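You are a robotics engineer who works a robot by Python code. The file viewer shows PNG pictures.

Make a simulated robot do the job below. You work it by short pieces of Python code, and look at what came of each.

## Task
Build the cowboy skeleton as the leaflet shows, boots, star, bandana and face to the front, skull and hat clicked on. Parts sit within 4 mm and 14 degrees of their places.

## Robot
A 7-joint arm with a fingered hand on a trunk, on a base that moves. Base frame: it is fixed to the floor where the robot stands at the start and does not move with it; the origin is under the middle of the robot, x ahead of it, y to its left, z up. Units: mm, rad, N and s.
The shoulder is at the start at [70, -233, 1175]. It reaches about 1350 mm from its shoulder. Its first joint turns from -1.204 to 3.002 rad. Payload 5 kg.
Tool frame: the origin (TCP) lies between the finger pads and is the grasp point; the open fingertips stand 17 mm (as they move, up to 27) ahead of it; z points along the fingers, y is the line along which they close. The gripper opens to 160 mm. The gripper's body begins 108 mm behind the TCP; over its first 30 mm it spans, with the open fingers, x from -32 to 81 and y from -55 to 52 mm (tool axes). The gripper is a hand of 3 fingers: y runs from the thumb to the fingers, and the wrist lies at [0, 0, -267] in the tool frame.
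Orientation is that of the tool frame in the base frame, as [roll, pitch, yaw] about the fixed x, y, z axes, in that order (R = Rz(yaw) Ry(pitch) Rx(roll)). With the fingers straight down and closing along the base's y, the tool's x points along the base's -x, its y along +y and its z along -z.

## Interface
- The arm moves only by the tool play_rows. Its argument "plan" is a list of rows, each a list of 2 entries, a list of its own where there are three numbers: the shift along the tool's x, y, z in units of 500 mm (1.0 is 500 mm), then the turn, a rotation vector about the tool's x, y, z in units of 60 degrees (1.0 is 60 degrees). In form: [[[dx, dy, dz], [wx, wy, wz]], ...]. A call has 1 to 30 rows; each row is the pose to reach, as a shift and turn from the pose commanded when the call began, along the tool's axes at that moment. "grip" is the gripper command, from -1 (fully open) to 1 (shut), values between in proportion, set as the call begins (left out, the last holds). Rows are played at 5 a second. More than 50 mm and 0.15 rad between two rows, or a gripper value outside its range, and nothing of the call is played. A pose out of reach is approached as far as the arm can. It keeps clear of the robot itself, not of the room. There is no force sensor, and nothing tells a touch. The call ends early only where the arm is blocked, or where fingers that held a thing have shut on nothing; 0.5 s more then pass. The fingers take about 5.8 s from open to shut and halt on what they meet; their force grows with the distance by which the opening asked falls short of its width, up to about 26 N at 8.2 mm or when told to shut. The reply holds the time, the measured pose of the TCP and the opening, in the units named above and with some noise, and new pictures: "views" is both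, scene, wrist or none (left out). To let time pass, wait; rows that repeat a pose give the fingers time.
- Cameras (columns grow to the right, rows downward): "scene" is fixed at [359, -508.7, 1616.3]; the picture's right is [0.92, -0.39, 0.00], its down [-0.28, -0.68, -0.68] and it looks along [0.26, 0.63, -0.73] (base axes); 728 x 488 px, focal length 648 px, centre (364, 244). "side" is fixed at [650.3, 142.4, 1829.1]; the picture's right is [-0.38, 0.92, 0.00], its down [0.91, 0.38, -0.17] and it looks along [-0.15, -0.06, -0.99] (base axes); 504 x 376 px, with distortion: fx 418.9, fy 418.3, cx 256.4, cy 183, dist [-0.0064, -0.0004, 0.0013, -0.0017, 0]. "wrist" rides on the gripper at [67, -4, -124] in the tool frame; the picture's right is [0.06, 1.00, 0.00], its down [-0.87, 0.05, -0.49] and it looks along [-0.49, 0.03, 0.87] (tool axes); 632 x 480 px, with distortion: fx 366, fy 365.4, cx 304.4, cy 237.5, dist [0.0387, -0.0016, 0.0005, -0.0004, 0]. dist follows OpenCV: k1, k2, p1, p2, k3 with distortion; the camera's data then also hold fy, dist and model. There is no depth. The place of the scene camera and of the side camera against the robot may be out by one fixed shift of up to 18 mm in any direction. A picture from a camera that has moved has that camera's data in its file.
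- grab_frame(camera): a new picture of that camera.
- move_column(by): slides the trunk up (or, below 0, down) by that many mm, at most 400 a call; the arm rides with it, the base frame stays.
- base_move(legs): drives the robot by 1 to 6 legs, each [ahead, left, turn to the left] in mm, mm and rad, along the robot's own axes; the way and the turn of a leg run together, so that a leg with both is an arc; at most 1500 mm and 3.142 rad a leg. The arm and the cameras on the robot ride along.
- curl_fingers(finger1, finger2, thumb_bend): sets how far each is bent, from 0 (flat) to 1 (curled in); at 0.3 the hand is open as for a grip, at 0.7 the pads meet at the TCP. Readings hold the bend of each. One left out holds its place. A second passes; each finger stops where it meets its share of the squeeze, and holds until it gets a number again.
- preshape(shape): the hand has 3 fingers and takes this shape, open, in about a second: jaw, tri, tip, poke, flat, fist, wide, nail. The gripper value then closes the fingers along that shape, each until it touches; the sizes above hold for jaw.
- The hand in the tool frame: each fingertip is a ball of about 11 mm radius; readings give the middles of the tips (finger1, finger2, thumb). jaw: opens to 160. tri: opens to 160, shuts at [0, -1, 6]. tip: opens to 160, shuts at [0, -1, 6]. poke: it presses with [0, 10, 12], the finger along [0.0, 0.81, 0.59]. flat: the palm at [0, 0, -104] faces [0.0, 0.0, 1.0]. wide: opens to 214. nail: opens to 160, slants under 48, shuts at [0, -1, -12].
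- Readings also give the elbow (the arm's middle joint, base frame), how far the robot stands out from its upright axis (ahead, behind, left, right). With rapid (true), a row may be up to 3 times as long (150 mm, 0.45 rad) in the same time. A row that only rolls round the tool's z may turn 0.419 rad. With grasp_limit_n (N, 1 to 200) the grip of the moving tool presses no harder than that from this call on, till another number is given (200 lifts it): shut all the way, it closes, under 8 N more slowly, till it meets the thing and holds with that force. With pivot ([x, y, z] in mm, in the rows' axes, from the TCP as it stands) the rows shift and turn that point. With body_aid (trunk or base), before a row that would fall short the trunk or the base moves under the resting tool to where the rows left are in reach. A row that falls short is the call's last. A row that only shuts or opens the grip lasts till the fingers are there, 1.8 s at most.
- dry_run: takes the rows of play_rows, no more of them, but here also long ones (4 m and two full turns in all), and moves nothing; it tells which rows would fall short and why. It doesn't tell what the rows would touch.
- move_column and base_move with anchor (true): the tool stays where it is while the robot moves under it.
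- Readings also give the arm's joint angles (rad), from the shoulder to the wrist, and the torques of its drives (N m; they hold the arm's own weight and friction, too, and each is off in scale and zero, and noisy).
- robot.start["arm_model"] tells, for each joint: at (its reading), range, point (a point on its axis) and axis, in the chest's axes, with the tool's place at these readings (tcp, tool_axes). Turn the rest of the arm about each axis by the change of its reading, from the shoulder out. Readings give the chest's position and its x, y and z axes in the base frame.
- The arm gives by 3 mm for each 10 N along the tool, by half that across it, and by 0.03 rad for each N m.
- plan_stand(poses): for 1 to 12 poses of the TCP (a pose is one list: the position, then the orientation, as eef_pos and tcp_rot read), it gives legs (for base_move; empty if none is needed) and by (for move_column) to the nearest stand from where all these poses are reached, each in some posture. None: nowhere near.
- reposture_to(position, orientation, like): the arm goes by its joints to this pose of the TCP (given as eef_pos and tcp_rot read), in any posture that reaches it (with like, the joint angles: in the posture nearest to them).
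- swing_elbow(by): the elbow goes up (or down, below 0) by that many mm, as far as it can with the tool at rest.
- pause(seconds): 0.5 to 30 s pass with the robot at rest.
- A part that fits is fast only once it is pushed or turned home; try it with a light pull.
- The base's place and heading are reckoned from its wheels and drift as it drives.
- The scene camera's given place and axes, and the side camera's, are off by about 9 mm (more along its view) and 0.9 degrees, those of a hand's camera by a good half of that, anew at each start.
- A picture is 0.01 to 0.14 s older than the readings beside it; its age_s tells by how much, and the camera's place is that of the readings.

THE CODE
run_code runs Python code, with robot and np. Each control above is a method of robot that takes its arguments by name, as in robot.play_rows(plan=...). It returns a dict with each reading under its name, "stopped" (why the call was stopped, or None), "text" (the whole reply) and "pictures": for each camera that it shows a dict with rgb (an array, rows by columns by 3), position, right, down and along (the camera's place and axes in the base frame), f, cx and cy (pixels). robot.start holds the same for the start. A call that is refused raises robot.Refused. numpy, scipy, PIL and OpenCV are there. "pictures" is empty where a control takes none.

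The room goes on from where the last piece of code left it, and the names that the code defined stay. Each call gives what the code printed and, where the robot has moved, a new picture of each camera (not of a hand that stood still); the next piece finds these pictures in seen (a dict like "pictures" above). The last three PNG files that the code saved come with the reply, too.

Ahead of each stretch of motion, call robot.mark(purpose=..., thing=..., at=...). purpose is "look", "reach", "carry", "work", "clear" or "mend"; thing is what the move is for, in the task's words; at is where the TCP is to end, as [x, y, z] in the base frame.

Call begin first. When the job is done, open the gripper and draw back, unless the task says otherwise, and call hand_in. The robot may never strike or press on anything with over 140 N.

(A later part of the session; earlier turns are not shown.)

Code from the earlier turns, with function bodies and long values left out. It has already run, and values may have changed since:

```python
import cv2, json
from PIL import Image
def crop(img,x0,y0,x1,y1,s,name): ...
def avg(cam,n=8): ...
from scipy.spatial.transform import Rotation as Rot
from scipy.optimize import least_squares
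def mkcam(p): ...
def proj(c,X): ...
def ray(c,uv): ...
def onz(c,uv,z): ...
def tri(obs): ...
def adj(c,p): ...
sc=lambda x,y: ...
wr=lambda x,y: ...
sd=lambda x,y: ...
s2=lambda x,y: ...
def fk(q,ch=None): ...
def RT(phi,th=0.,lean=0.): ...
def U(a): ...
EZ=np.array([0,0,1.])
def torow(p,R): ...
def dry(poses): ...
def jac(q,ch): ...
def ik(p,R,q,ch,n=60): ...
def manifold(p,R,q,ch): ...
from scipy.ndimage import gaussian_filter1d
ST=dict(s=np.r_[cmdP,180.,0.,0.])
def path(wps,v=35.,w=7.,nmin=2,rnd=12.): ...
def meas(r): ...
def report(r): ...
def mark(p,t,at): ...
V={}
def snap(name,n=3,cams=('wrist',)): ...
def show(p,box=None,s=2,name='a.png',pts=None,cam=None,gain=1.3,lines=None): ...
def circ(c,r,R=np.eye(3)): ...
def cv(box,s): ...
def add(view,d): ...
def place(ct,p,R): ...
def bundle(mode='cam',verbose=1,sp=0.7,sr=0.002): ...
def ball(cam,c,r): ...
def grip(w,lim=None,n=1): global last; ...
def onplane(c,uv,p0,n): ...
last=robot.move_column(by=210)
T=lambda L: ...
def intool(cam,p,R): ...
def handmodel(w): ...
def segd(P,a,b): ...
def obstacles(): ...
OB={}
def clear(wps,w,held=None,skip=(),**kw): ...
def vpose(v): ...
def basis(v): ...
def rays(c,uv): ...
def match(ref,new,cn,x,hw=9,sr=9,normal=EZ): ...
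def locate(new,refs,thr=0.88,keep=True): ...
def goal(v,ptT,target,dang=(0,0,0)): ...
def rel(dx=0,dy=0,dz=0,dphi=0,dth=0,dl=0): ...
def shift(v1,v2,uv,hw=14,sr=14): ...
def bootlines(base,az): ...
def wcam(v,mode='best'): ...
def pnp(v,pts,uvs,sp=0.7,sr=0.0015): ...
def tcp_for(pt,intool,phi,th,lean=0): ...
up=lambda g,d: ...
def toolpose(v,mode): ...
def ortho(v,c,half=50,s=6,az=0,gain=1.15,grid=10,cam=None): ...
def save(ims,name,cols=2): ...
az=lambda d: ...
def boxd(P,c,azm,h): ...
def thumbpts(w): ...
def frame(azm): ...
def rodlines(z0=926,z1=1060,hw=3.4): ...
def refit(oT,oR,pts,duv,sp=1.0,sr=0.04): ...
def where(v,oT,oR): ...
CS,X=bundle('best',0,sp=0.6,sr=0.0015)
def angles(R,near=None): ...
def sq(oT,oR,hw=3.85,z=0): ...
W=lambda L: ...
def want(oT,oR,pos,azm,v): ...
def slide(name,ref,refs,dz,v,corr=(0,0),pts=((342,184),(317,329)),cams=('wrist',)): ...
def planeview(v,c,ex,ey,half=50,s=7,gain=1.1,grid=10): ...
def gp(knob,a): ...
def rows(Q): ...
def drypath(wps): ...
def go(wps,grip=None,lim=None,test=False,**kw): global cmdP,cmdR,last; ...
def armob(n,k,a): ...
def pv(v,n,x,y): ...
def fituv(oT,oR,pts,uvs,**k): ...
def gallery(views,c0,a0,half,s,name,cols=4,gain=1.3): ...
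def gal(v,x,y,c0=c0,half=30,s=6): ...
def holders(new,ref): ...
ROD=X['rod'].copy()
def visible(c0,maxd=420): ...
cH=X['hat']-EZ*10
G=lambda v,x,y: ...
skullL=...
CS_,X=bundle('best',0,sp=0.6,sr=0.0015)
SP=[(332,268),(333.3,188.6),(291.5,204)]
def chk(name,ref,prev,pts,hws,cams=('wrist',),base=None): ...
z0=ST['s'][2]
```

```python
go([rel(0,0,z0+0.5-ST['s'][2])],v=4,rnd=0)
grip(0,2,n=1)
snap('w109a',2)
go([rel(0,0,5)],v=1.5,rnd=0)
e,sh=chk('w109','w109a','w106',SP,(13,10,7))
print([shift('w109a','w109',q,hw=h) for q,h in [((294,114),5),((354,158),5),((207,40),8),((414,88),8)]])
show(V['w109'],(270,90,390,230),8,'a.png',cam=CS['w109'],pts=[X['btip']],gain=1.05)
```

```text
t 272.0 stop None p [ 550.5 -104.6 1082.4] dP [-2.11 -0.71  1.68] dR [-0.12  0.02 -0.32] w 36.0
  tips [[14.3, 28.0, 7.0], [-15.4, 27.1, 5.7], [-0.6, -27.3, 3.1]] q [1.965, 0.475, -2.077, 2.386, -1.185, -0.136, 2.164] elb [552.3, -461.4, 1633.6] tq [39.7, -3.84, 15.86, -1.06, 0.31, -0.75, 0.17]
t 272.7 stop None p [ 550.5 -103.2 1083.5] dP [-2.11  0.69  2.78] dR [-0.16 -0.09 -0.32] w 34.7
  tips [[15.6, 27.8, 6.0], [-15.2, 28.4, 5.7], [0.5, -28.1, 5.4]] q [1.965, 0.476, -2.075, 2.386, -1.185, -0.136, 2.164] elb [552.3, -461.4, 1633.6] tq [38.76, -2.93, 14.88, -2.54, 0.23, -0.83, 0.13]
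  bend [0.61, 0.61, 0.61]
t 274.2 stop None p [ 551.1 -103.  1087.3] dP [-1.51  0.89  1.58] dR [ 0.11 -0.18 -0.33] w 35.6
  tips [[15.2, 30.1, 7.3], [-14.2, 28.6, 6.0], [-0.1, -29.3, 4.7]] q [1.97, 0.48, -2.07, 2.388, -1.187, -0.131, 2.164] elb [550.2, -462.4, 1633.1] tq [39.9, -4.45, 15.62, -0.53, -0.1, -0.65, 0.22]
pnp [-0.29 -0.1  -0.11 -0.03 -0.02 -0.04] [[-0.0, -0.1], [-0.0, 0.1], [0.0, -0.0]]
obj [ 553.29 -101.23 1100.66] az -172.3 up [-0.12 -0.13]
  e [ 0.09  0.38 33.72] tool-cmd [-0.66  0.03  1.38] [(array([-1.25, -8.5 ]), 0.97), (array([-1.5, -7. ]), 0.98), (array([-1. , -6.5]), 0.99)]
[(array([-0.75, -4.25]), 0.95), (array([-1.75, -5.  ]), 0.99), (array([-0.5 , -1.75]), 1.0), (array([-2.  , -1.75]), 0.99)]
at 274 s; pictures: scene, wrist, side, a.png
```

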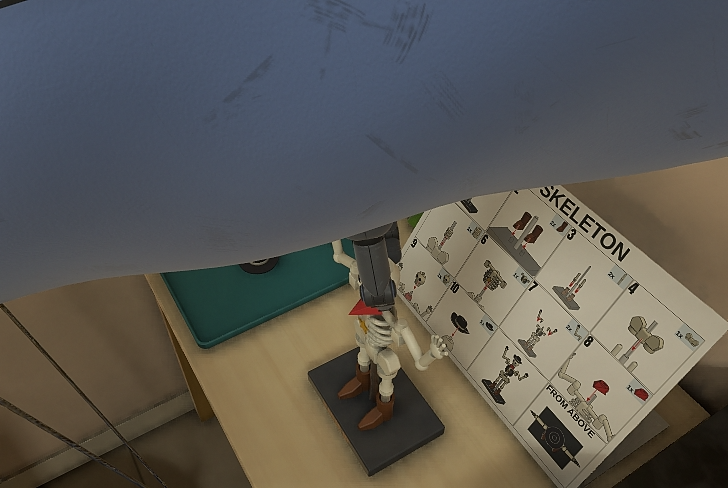

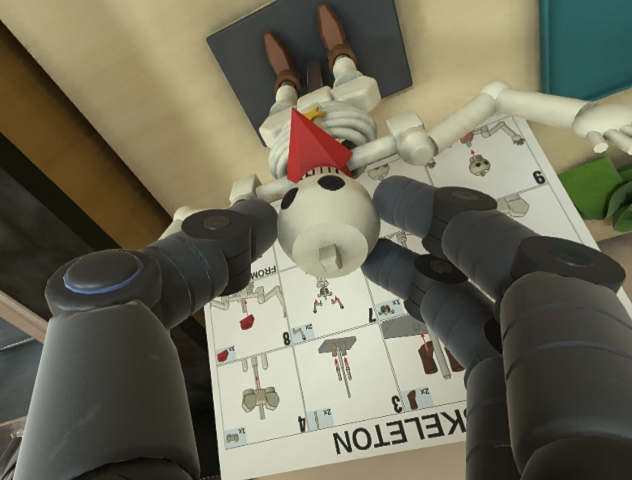

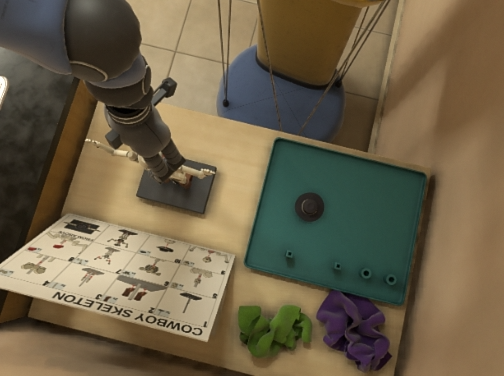

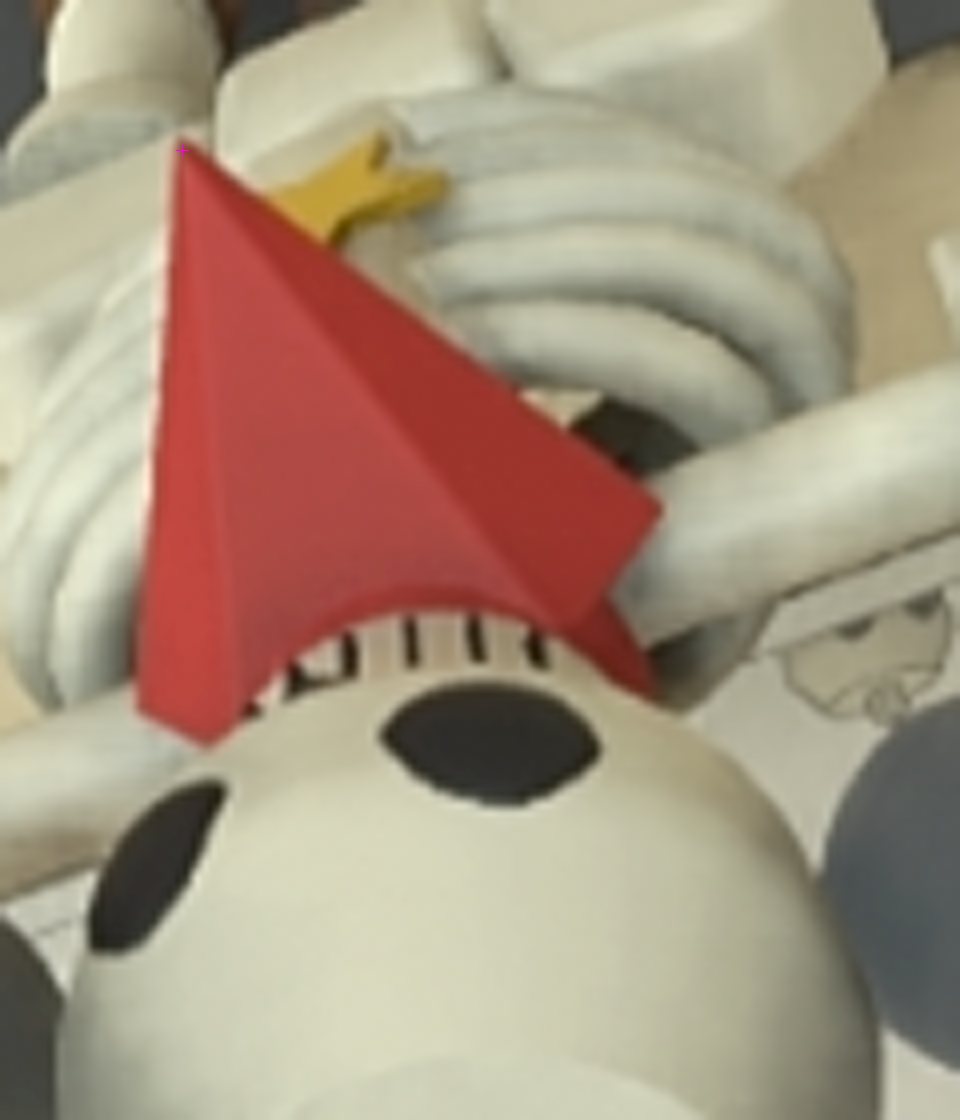

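```python
OB['skull']=(np.r_[ROD[:2],1082],np.r_[ROD[:2],1072],23); OB['peg']=(np.r_[ROD[:2],1095],np.r_[ROD[:2],1102],5)
t1=rel(0,0,48); mark('clear','skull',t1); grip(60,10,n=1); go([t1],v=20,rnd=0)
snap('w110',3,cams=('wrist','scene')); locate('w110',{'w103':['c4','c2']})
show(V['w110'],(260,60,400,240),6,'a.png',cam=CS['w110'],lines=skullL(np.r_[ROD[:2],1096.3],frame(187.85))[:4],gain=1.05)
print(visible(cH,480))
gallery(['w100','w101','w8','w6','w48','w73'],cH,0,48,5,'b.png',3,gain=2.4)
```

```text
t 275.5 stop None p [ 551.4 -102.3 1088.5] dP [-1.21  1.59  2.78] dR [ 0.11 -0.18 -0.33] w 59.8
  tips [[14.1, 40.9, 7.0], [-14.8, 39.8, 7.8], [-0.7, -41.9, 5.1]] q [1.972, 0.48, -2.07, 2.388, -1.187, -0.127, 2.164] elb [549.5, -466.5, 1636.3] tq [37.48, -3.1, 13.46, -0.45, -0.06, -0.36, 0.24]
  bend [0.55, 0.55, 0.55]
t 276.8 stop None p [ 550.1 -103.6 1136.4] dP [-2.51  0.29  2.68] dR [ 0.11 -0.18 -0.33] w 60.2
  tips [[14.1, 40.9, 7.0], [-14.8, 39.8, 7.8], [-0.7, -41.9, 5.1]] q [2.047, 0.497, -2.026, 2.407, -1.203, -0.033, 2.173] elb [531.5, -473.1, 1672.4] tq [36.83, -4.87, 14.39, -2.86, -0.1, -0.34, 0.18]
[('c4', 1.0), ('c2', 0.99)]
pnp [-0.37 -0.02 -0.26  0.    0.03 -0.04] [[0.2, -0.3], [-0.2, 0.1]]
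[('w1', 274, [48, 50, 47]), ('w10', 227, [35, 35, 34]), ('w2', 256, [29, 27, 22]), ('w4', 412, [39, 38, 38]), ('w40', 204, [42, 41, 41]), ('w9', 245, [54, 56, 53]), ('w41', 171, [42, 40, 41]), ('w42', 171, [44, 44, 43]), ('w61', 242, [55, 52, 44]), ('w62', 205, [81, 81, 74]), ('w64', 237, [104, 104, 93]), ('w72', 283, [46, 47, 46]), ('w73', 260, [42, 43, 39]), ('w75', 278, [39, 39, 40]), ('w100', 286, [39, 37, 36]), ('w101', 252, [34, 33, 31])]
at 277 s; pictures: scene, wrist, side, a.png, b.png
```

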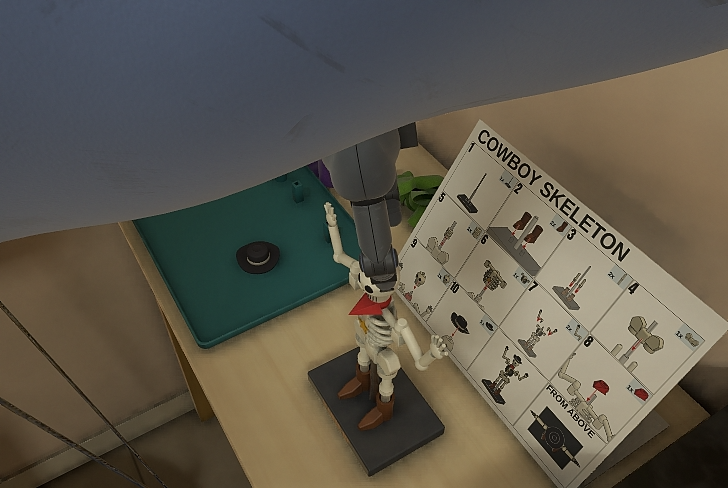

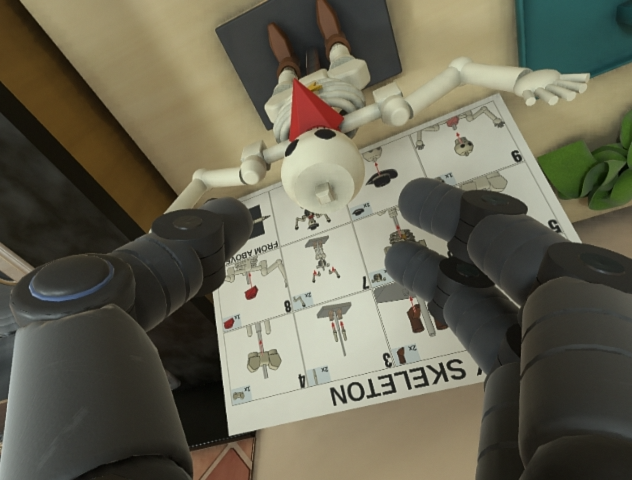

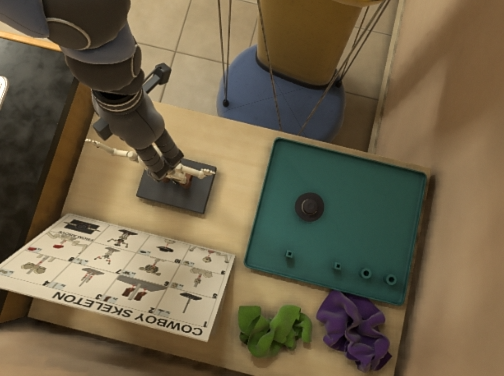

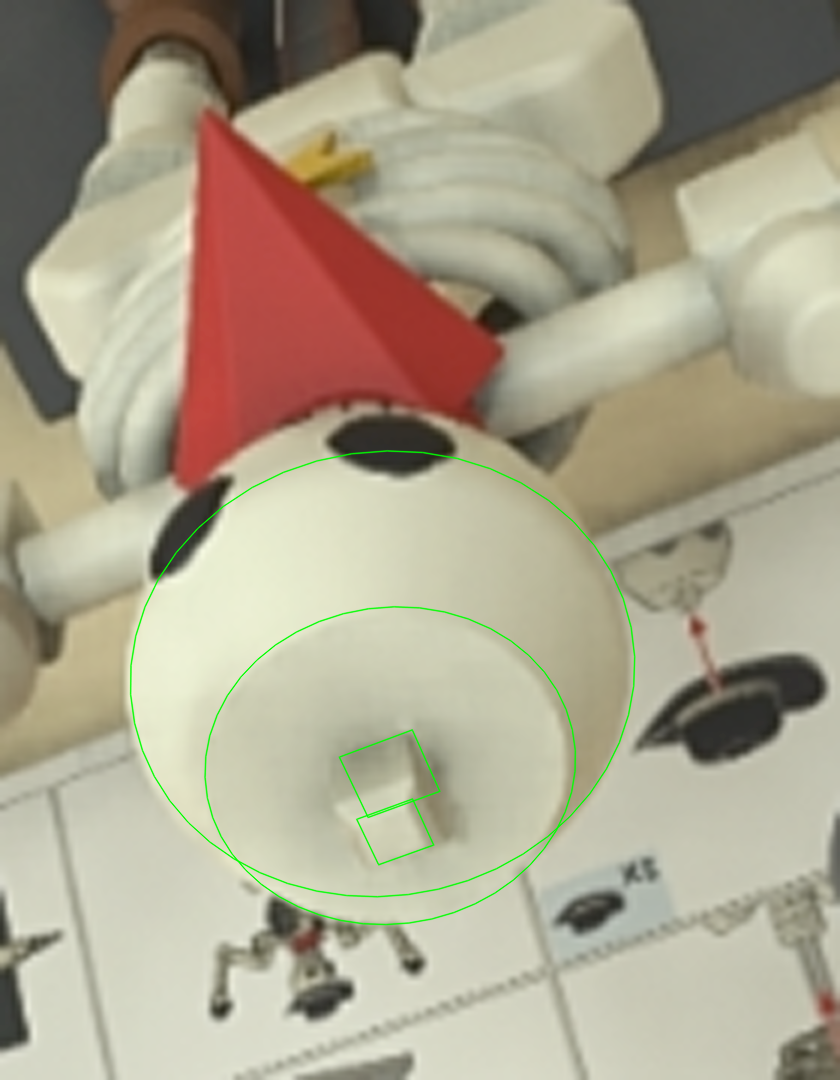

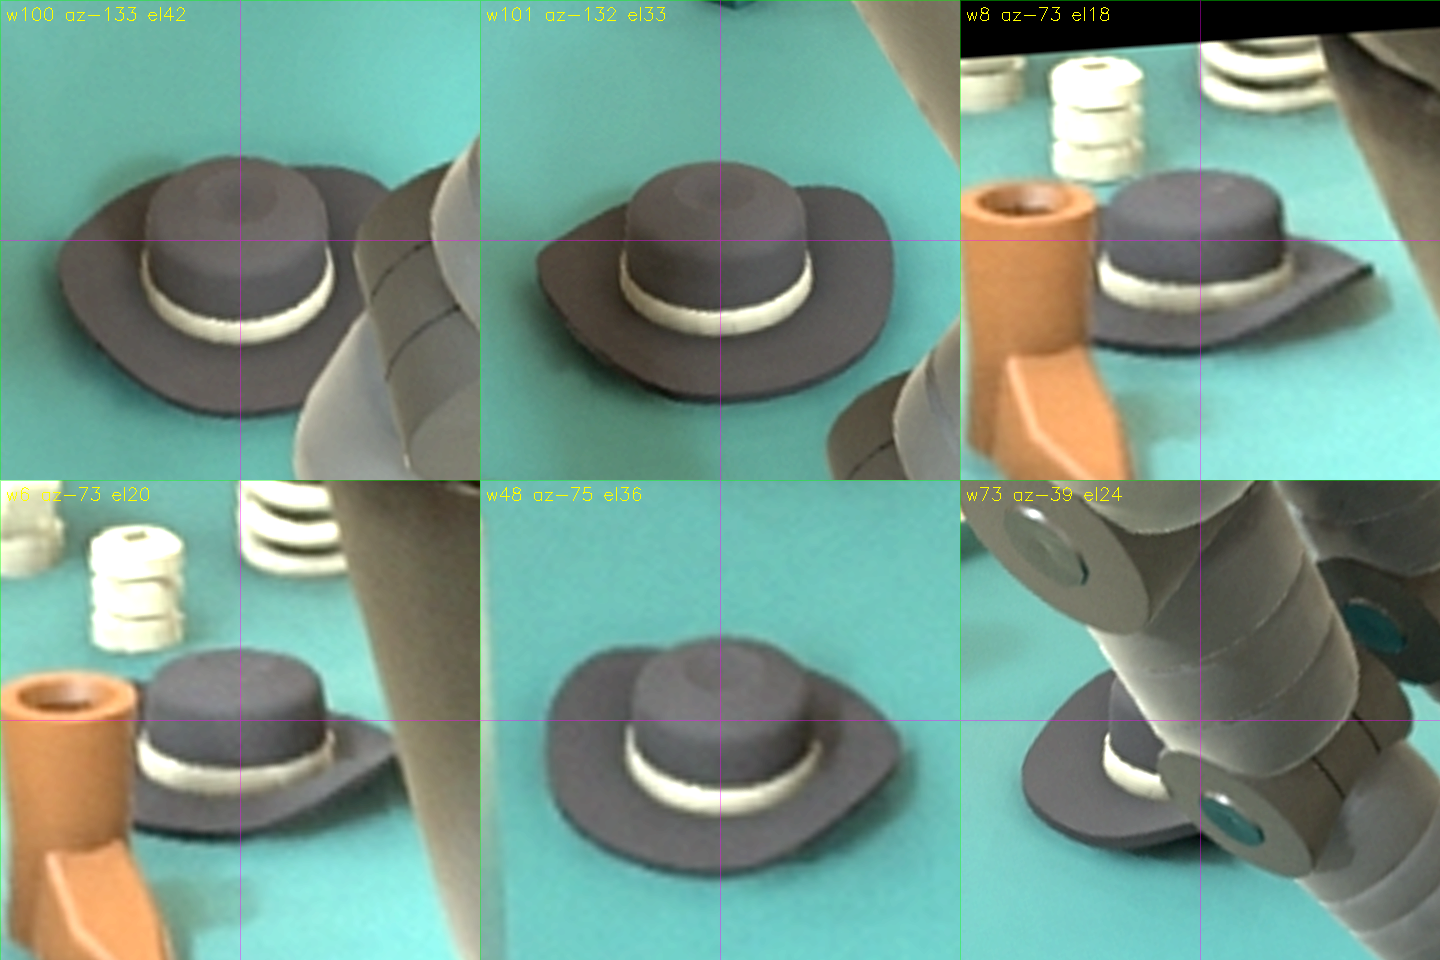

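```python
from scipy.ndimage import map_coordinates
def hatcurves(p,T=None,R=None,n=180):
    x,y,psi,a,b,zb,tk,h,pw,rc,zs,rt,zt=p
    if T is None: T=np.array([x,y,805.]);R=frame(psi)
    t=np.linspace(0,2*np.pi,n+1); co,si=np.cos(t),np.sin(t)
    zz=h*np.abs(si)**pw
    cs=[np.c_[a*co,b*si,zb+zz],np.c_[a*co,b*si,zb-tk+zz],np.c_[rc*co,rc*si,zs+0*t],np.c_[rt*co,rt*si,zt+0*t]]
    return [T+c_@R.T for c_ in cs]
def radial(cam,curves,o,ang):
    out=np.zeros(len(ang)); D=np.c_[np.cos(ang),np.sin(ang)]
    for c_ in curves:
        q=proj(cam,c_)-o; A=q[:-1];B=q[1:]
        ca=D[:,0,None]*A[None,:,1]-D[:,1,None]*A[None,:,0]; cb=D[:,0,None]*B[None,:,1]-D[:,1,None]*B[None,:,0]
        m=ca*cb<=0; f=ca/(ca-cb+1e-12); r=(D@A.T)*(1-f)+(D@B.T)*f
        out=np.maximum(out,np.where(m,r,0).max(1))
    return out
def edges(v,cam,curves,o,win=6):
    im=V[v]['rgb'].astype(float); F=im[...,1]+im[...,2]-2*im[...,0]
    ang=np.radians(np.arange(0,360,3.)); r0=radial(cam,curves,o,ang); A=[];Rr=[]
    for a_,r_ in zip(ang,r0):
        rr=r_+np.arange(-win,win,.1); f=map_coordinates(F,[o[1]-.5+rr*np.sin(a_),o[0]-.5+rr*np.cos(a_)],order=1)
        if f[:8].mean()>12 or f[-8:].mean()<35: continue
        d=gaussian_filter1d(f,7,order=1); i=d.argmax()
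        if 10<i<len(rr)-10: A.append(a_);Rr.append(rr[i])
    return np.array(A),np.array(Rr)
hp=np.array([484.2,221.4,257,35,35,2,1.8,6,3,17,16,11,21.])
def fithat(hp,HV):
    for win in (7,4):
        data=[]
        for v in HV:
            o=proj(CS[v],np.r_[hp[:2],813])[0]; data.append((v,o,*edges(v,CS[v],hatcurves(hp),o,win)))
        def res(p): 
            return np.concatenate([radial(CS[v],hatcurves(p[:13]),o+p[13+2*i:15+2*i],A)-R_ for i,(v,o,A,R_) in enumerate(data)]+[p[13:]*1.0])
        s=least_squares(res,np.r_[hp,np.zeros(2*len(HV))],loss='soft_l1',f_scale=.4); hp=s.x[:13]
        print(hp.round(2),np.median(np.abs(s.fun)),[len(d[2]) for d in data],s.x[13:].round(1))
    return hp
HV=['w100','w101','w40','w41','w72','w75','w73','w48']
hp=fithat(hp,HV)
ims=[]
for v in ['w101','w75','w40','w73']:
    uv=proj(CS[v],cH)[0].astype(int); show(V[v],(uv[0]-70,max(0,uv[1]-65),uv[0]+70,max(0,uv[1]-65)+130),4,'t.png',cam=CS[v],lines=hatcurves(hp),gain=2.2); ims.append(cv2.resize(np.array(Image.open('t.png')),(560,520)))
save(ims,'a.png')
```

```text
[485.   221.57 254.76  36.01  36.51   1.24   2.83   8.24   5.82  17.71  17.48  15.89  19.76] 0.2410901642769403 [74, 93, 120, 77, 61, 85, 39, 120] [-1.  -0.1 -1.9 -0.9 -0.6  1.  -0.2  0.4 -0.6 -1.9 -1.9 -1.5 -1.4 -1.4  0.3 -1. ]
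[484.12 221.92 251.67  36.13  36.24   1.26   2.19   9.15   4.51  32.49  -2.55  15.96  20.3 ] 0.1389111733730104 [61, 81, 120, 74, 39, 67, 31, 120] [-0.2  0.3 -0.7 -0.3  0.2  0.6 -0.  -0.2  0.1 -0.7 -0.9 -0.2 -0.6 -0.2  0.9 -0.2]
at 277 s; pictures: t.png, a.png
```

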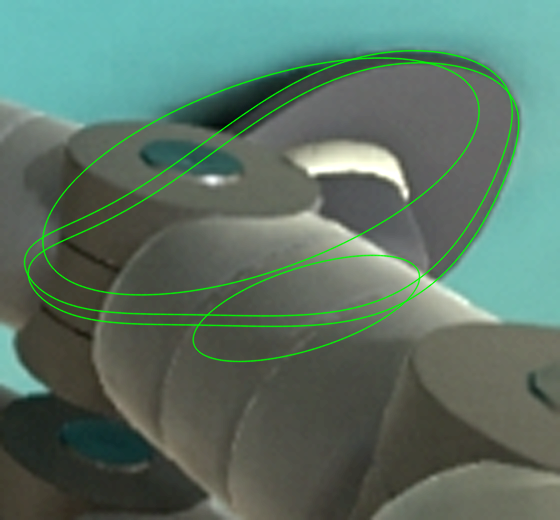

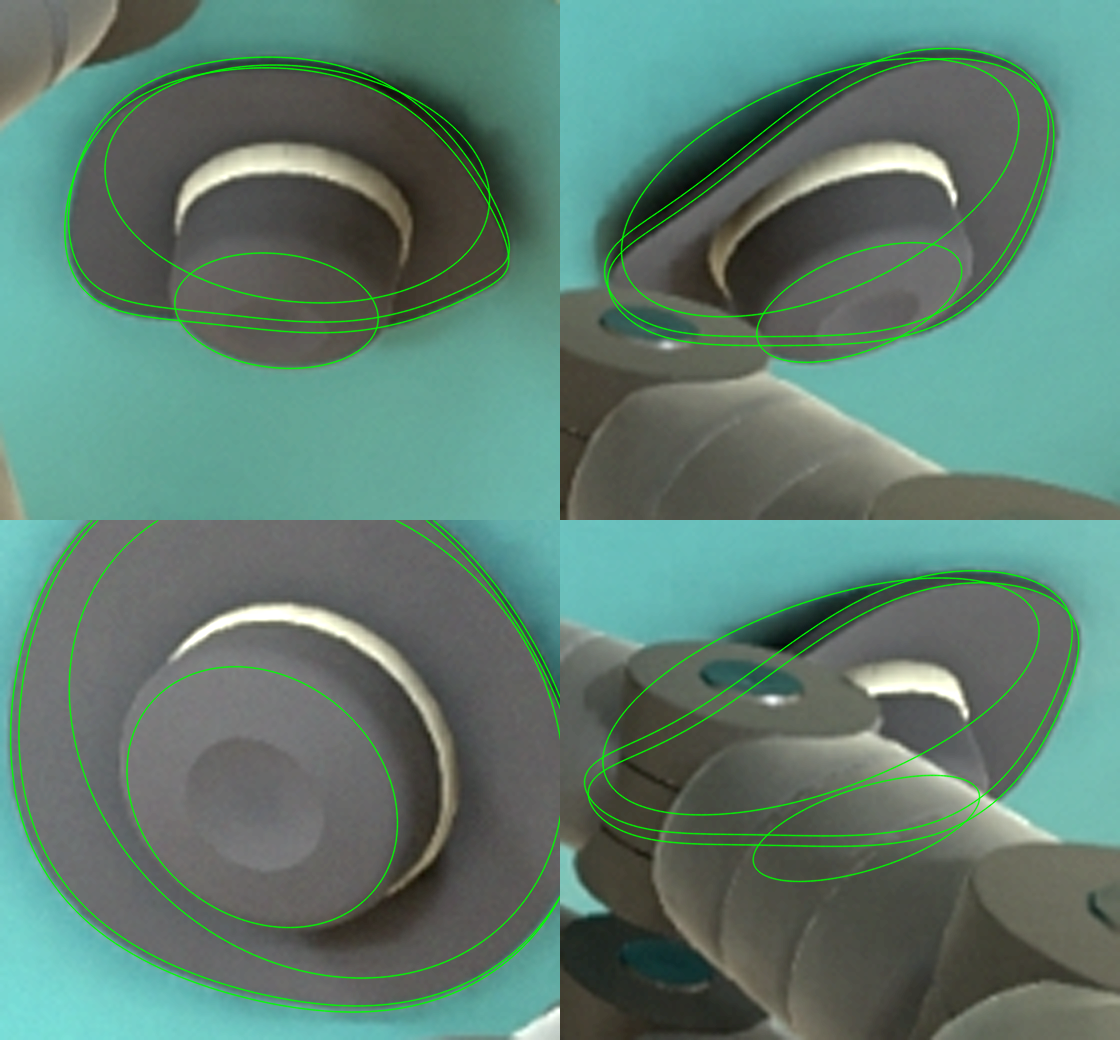

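```python
TT=np.radians(np.arange(0,360,3.))
def brim(q,t=TT):
    r,zb,h,y0,pw=q
    return np.c_[r*np.cos(t),r*np.sin(t),zb+h*np.clip((np.abs(np.sin(t))*r-y0)/(r-y0),0,9)**pw]
def brimedges(v,cam,T,R,q,win):
    im=V[v]['rgb'].astype(float); P=T+brim(q)@R.T; uv=proj(cam,P); tg=proj(cam,T+brim(q,TT+.01)@R.T)-uv; tg/=np.linalg.norm(tg,axis=1)[:,None]
    n=np.c_[tg[:,1],-tg[:,0]]; n*=np.sign(((uv-uv.mean(0))*n).sum())
    cr=cv2.convexHull(np.float32(proj(cam,np.vstack([circ(T+R[:,2]*3,19,R),circ(T+R[:,2]*20,18,R)]))))
    out=[]
    for i in range(len(TT)):
        if cv2.pointPolygonTest(cr,tuple(map(float,uv[i]-n[i]*win)),True)>-1: continue
        ss=np.arange(-win,win,.1); pt=uv[i]+ss[:,None]*n[i]
        f=np.stack([map_coordinates(im[...,k],[pt[:,1]-.5,pt[:,0]-.5],order=1) for k in range(3)],1)
        a=f[:8].mean(0); b=f[-8:].mean(0)
        if a[0]/a[1]<.85 or b[0]/(b[1]+1e-3)>.8: continue
        g_=gaussian_filter1d(f@[.3,.6,.1],5,order=1); j=np.abs(g_).argmax()
        jj=g_.argmin()
        if jj<j and -g_[jj]>0.45*abs(g_[j]): j=jj
        if 6<j<len(ss)-6: out.append((i,pt[j],n[i]))
    return np.array([o[0] for o in out]),np.array([o[1] for o in out]),np.array([o[2] for o in out])
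def fitbrim(p0,HV):
    p=np.r_[p0,np.zeros(2*len(HV))]
    for win in (5,3.5):
        data=[(v,*brimedges(v,CS[v],np.r_[p[:2],805.],frame(p[2]),p[3:8],win)) for v in HV]
        def res(p):
            P=np.r_[p[:2],805.]+brim(p[3:8])@frame(p[2]).T
            return np.concatenate([((proj(CS[v],P[I])+p[8+2*k:10+2*k]-E)*N).sum(1) for k,(v,I,E,N) in enumerate(data)]+[p[8:]*.7,[(p[7]-2)*.5]])
        s=least_squares(res,p,loss='cauchy',f_scale=.3); p=s.x
        print(p[:8].round(2),np.median(np.abs(s.fun)).round(2),[len(d[1]) for d in data],p[8:].round(1))
    return p[:8]
hq=fitbrim([484.1,221.9,253,35.7,1.5,9,15,2],HV)
for sub in (['w100','w101','w40'],['w72','w75','w48','w41']): fitbrim(hq,sub)
HT=np.r_[hq[:2],805.]; FH=frame(hq[2])
def hatL(T,R): return [T+brim(hq[3:],np.radians(np.arange(0,361,3.)))@R.T,circ(T+R[:,2]*21.7,7.8,R),circ(T+R[:,2]*17.5,17.5,R),circ(T+R[:,2]*5.5,18.3,R)]
ims=[]
for v in ['w101','w75','w40','w8']:
    uv=proj(CS[v],cH)[0].astype(int); hw_=int(45*366/np.linalg.norm(cH-CS[v]['C'])*1.1); show(V[v],(uv[0]-hw_,max(0,uv[1]-hw_),uv[0]+hw_,max(0,uv[1]-hw_)+2*hw_),int(300/hw_)+1,'t.png',cam=CS[v],lines=hatL(HT,FH),gain=2.4); ims.append(cv2.resize(np.array(Image.open('t.png')),(600,600)))
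save(ims,'a.png')
import os; os.remove('t.png')
```

```text
[483.6  221.72 251.04  35.98   1.81   9.    17.32   2.05] 0.12 [64, 95, 120, 88, 72, 78, 48, 94] [-0.  -0.1  0.1  0.2 -0.3  0.1  0.1  1.  -0.5  0.4  0.5 -0.1 -0.1 -0.2 -0.9  0.1]
[483.59 221.7  251.23  35.95   1.8    9.06  16.86   2.11] 0.13 [65, 96, 120, 89, 63, 66, 39, 96] [-0.  -0.1  0.1  0.2 -0.3  0.1  0.1  0.9 -0.6  0.4  0.5 -0.  -0.1 -0.2 -0.9  0.1]
[482.97 221.19 251.29  35.78   2.54   9.05  17.37   2.07] 0.13 [64, 95, 120] [-0.1 -0.1  0.   0.   0.2  1.3]
[482.91 221.22 251.31  35.77   2.58   9.04  17.86   2.01] 0.13 [65, 96, 120] [-0.2 -0.1 -0.   0.   0.1  1.3]
[483.75 221.95 251.18  35.96   1.67   9.2   15.44   2.26] 0.12 [72, 77, 95, 89] [-0.1  0.2  1.  -0.3 -0.7 -0.  -0.2  0.2]
[483.72 221.95 251.23  35.94   1.78   9.15  16.3    2.16] 0.12 [63, 67, 97, 88] [-0.2  0.1  0.9 -0.4 -0.8 -0.1 -0.2  0.2]
at 277 s; pictures: a.png
```

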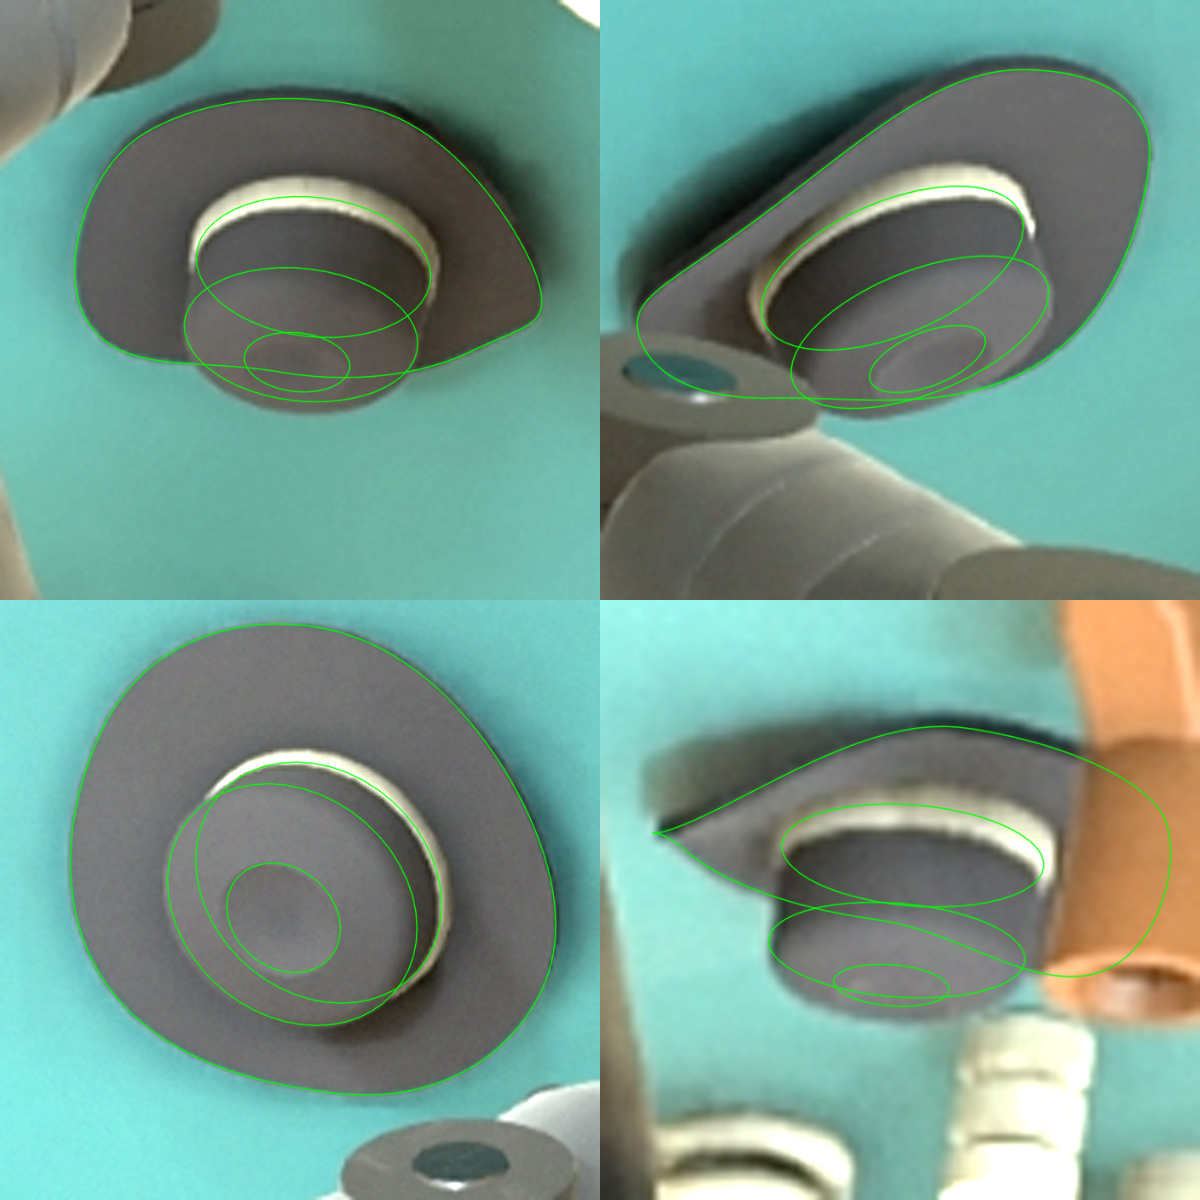

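```python
LH=np.array([536.5,17,1095.])
for v in ['w41','w10','w101','w73','w89']:
    r=V[v]['r']; p,R=meas(r); wr=p-R[:,2]*267; el=np.array(r['elbow']); print(v,wr.round(),el,segd(LH[None],wr,el).round())
HG=np.array([0,2.8,6.0])
g=tcp_for(HT+EZ*17,HG,161.2,0,-1.5); hov=up(g,42)
wr=g[:3]+EZ*267; print(segd(LH[None],wr,np.array([615,-150,1360.])))
PEG=np.r_[ROD[:2],1096.3]
for ph in (97.85,277.85):
    pl=tcp_for(PEG+EZ*17,HG,ph,0,-1.5)
    wp=[np.r_[488,-60,1140,161,7,-1.5],np.r_[465,90,1060,161,3,-1.5],np.r_[hov[0],hov[1]-10,915,161.2,0,-1.5],hov]
    drypath(wp+[g,up(g,60),np.r_[470,60,1120,(161+ph)/2,0,-1.5],up(pl,60),pl])
clear(wp,58,v=35,rnd=18)
```

```text
w41 [ 442.  289. 1095.] [ 596.   -69.3 1351.3] [159.]
w10 [ 444.   92. 1105.] [ 628.4 -263.  1368.8] [83.]
w101 [ 359.  116. 1100.] [ 623.2 -173.3 1375. ] [132.]
w73 [ 677.   69. 1079.] [ 624.2 -320.6 1411. ] [136.]
w89 [ 535.  387. 1092.] [ 571.2  -26.9 1304. ] [168.]
[117.19]
28 would fall short: row 23, 24, 25, 26, 27, 28 (row 23: joint 5, 7 at its end (1 is at the shoulder); short by 32.0 mm and 0.105 rad; the last pose is in reach with the trunk moved by -350.0 mm; with body_aid the robot looks for a place from which the rows are in reach)
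30 every row is in reach
{'aLf': (np.float64(33.2), 0.28, [-15.0, 40.0, 6.0]), 'aLh': (np.float64(21.9), 0.25, [-15.0, 40.0, 6.0]), 'aLh2': (np.float64(22.4), 0.29, [-15.0, 40.0, 6.0]), 'hatT': (np.float64(25.2), 0.99, [-15.0, 40.0, 6.0]), 'skull': (np.float64(27.1), 0.0, [15.0, 40.0, 6.0]), 'peg': (np.float64(32.3), 0.04, [0.0, -41.0, 5.0])}
at 277 s; pictures: scene, wrist, side
```

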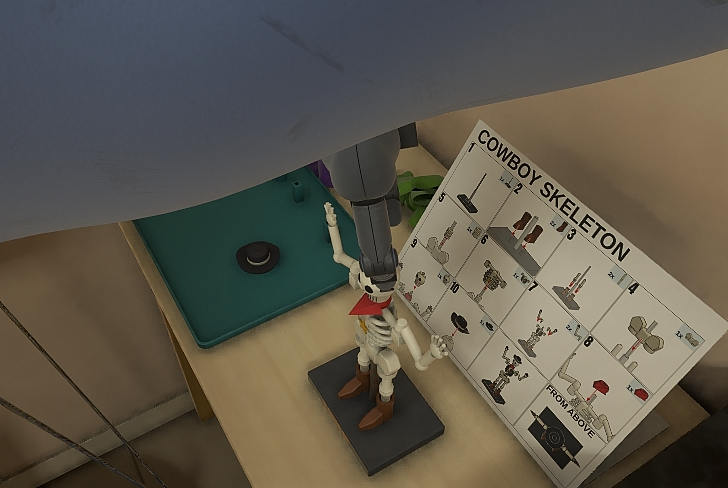

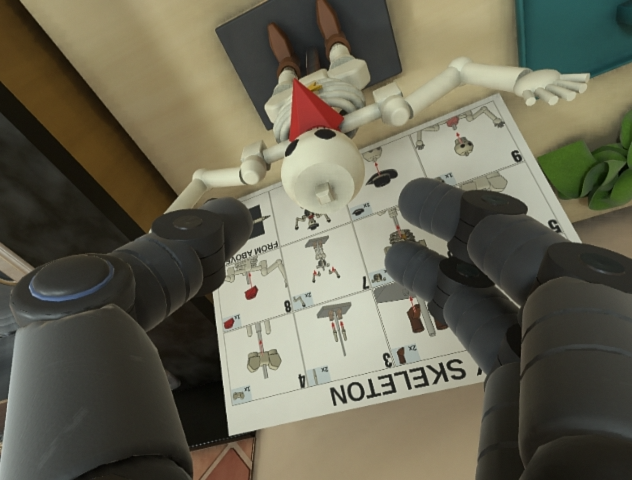

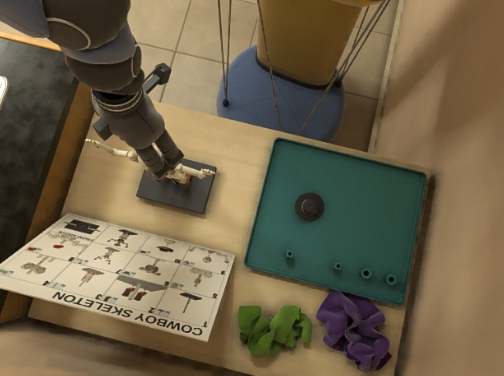

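```python
mark('reach','hat',g); go(wp,grip=50,v=35,rnd=18)
snap('w111',4,cams=('wrist','scene','side')); CS['w111']=wcam('w111')
def hatL(T,R): return [T+brim(hq[3:],np.radians(np.arange(0,361,3.)))@R.T,circ(T+R[:,2]*21.7,8,R),circ(T+R[:,2]*17.5,18,R),circ(T+R[:,2]*6.5,18.3,R)]
show(V['w111'],(220,80,440,280),5,'a.png',cam=CS['w111'],lines=hatL(HT,FH),gain=2)
show(V['w111_S'],(290,180,480,480),4,'b.png',gain=1.3)
```

```text
t 281.2 stop None p [483.3 219.3 868.7] dP [0.96 0.09 0.38] dR [ 0.17 -0.12 -0.26] w 49.9
  tips [[15.4, 35.5, 5.6], [-14.6, 34.8, 6.0], [-0.4, -37.0, 5.3]] q [1.6, -0.138, -2.11, 1.881, -1.023, -0.155, 2.304] elb [621.7, -122.8, 1448.4] tq [40.86, -0.54, 16.99, 2.22, 0.25, -0.2, 0.14]
at 281 s; pictures: scene, wrist, side, a.png, b.png
```

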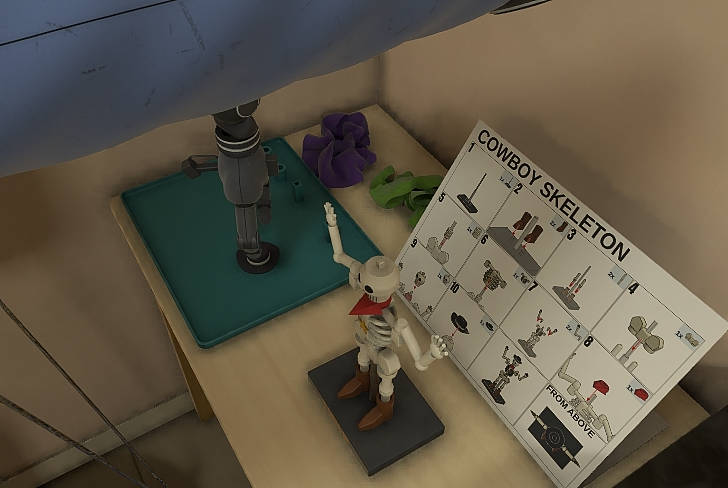

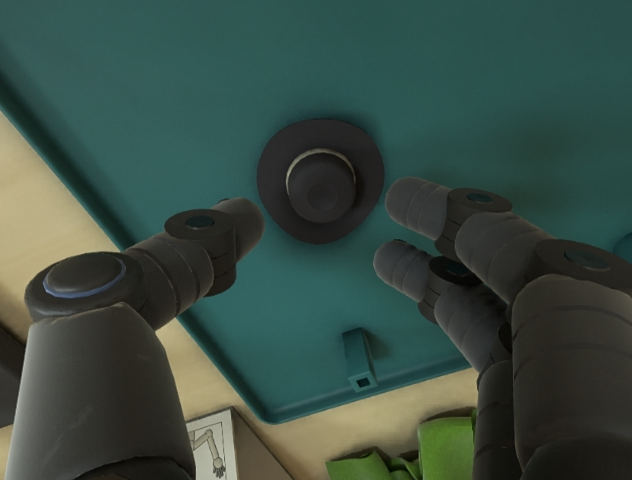

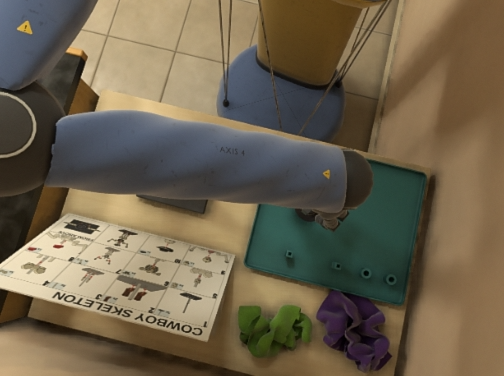

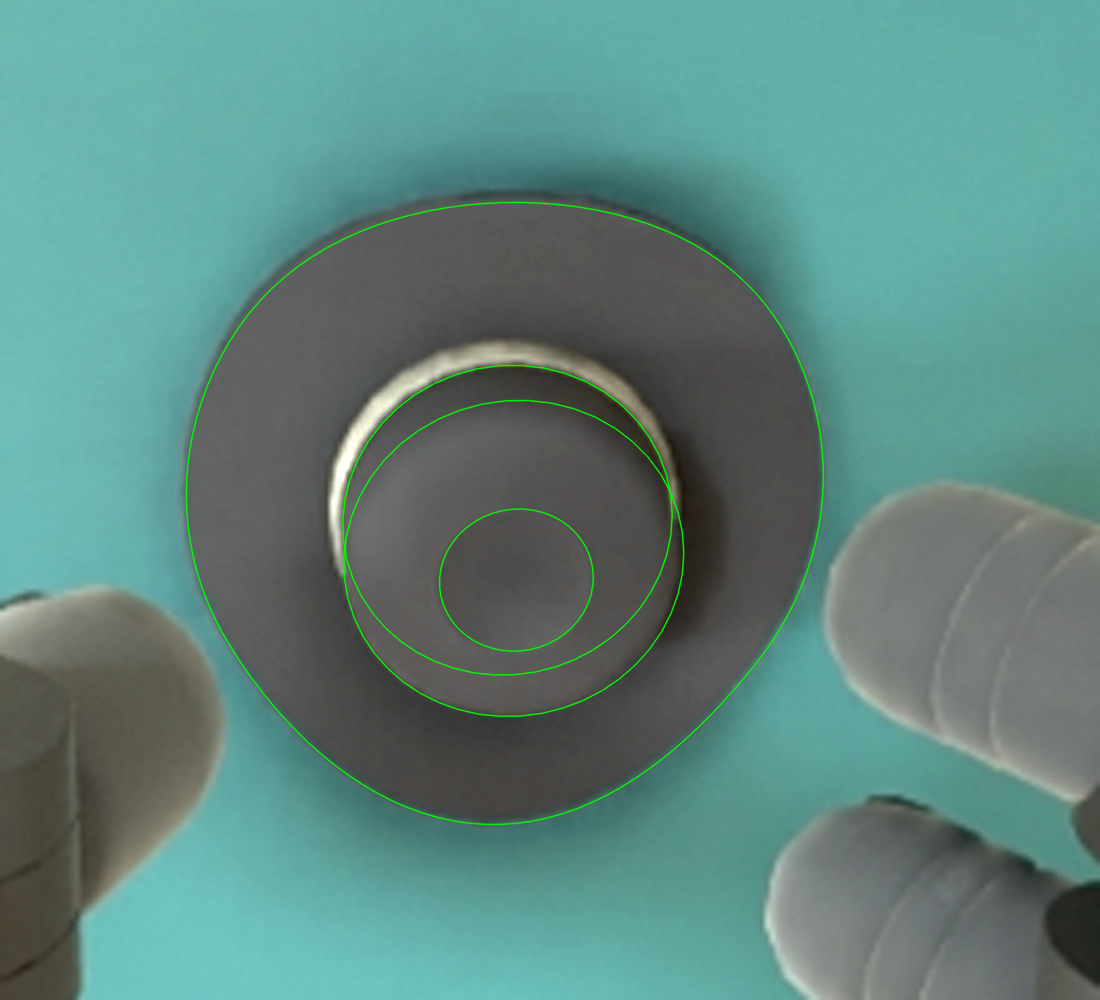

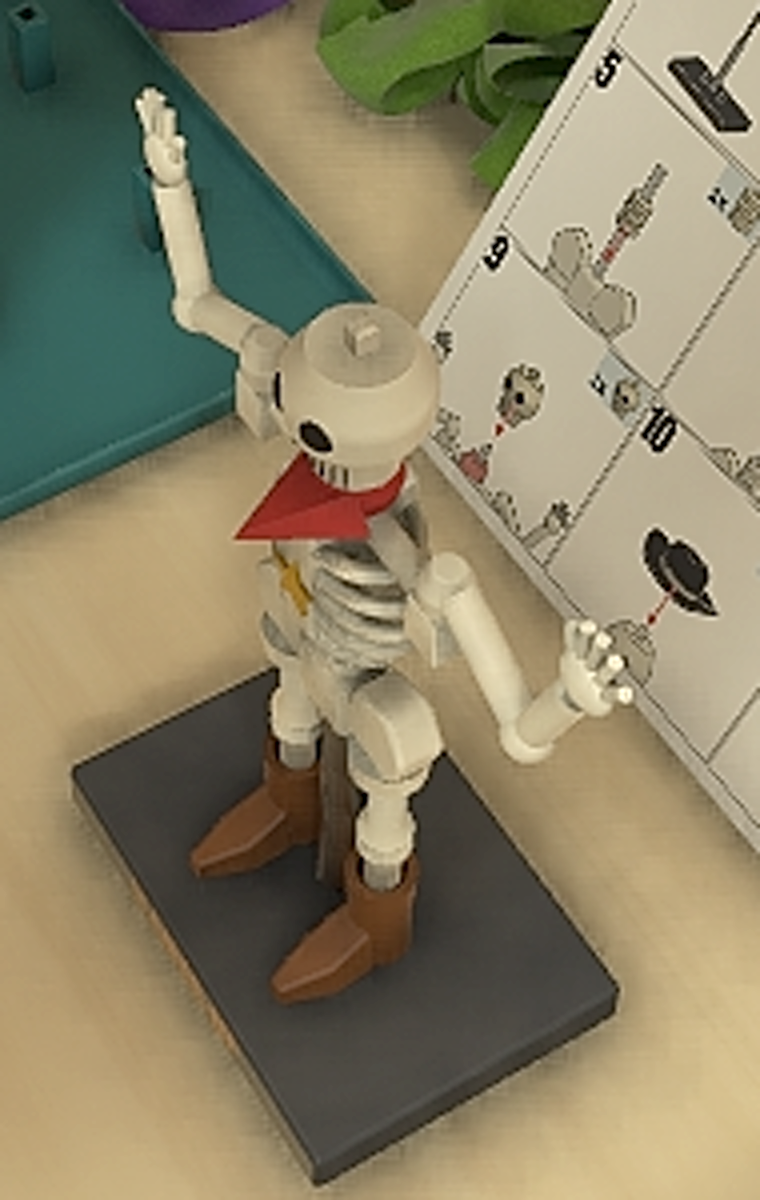

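```python
def hatpose(v,oT,oR,sp=1.5,sr=0.004,edgef=None,wins=(4,3)):
    e=np.zeros(6); sig=np.r_[[sp]*3,sr*np.ones(3)]; f=lambda e:(oT+e[:3],oR@Rot.from_rotvec(e[3:]).as_matrix())
    for win in wins:
        I,E,N=(edgef or brimedges)(v,CS['T'],*f(e),hq[3:],win)
        def res(e):
            T,R=f(e); return np.r_[((proj(CS['T'],T+brim(hq[3:])[I]@R.T)-E)*N).sum(1)/0.6,e/sig]
        s=least_squares(res,e,x_scale=sig,loss='soft_l1',f_scale=1); e=s.x
    print('hat',len(I),e*[1,1,1,57.3,57.3,57.3],np.median(np.abs(s.fun[:-6]))*.6); return f(e)
pp,RR=vpose('w111'); oT,oR=hatpose('w111',(HT-pp)@RR,RR.T@FH); Hn=where('w111',oT,oR)
g=goal('w111',HG,Hn+EZ*16.6); print(g-ST['s'])
if drypath([g]) and abs(g[2]-826.3)<1.6:
    go([g],v=12,rnd=0)
    snap('w112',4,cams=('wrist','scene')); CS['w112']=wcam('w112')
    pp,RR=vpose('w112'); oT,oR=hatpose('w112',(HT-pp)@RR,RR.T@FH); where('w112',oT,oR); print(oT,[((np.array(t)-oT)@oR).round(1) for t in last['fingertips']])
    show(V['w112'],(210,110,450,320),4,'a.png',cam=CS['T'],lines=hatL(oT,oR),pts=last['fingertips'],gain=2)
```

```text
hat 120 [ 0.76 -0.41 -0.95  0.02  0.91 -0.07] 0.19004468148623824
obj [482.73 221.54 805.94] az -108.84 up [-0.31 -0.86]
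[ -0.97  -0.38 -40.97   0.     0.     0.  ]
3 every row is in reach
t 282.8 stop None p [481.2 217.7 828. ] dP [-0.17 -1.12  0.64] dR [ 0.17 -0.12 -0.26] w 49.9
  tips [[15.4, 35.5, 5.6], [-14.6, 34.8, 6.0], [-0.4, -37.0, 5.3]] q [1.546, -0.148, -2.154, 1.838, -0.993, -0.192, 2.272] elb [618.6, -117.8, 1418.3] tq [40.57, -2.05, 15.56, 2.21, 0.13, -0.14, 0.13]
hat 85 [ 0.68  0.18 -0.28 -0.04  0.85 -0.1 ] 0.19134237281210156
obj [483.01 222.09 805.28] az -108.87 up [-0.24 -0.82]
[-0.43  3.36 23.54] [array([-31.9, -15.8,  18.4]), array([-31.1,  14.2,  18. ]), array([40.6, -0.2, 17.6])]
at 283 s; pictures: scene, wrist, side, a.png
```

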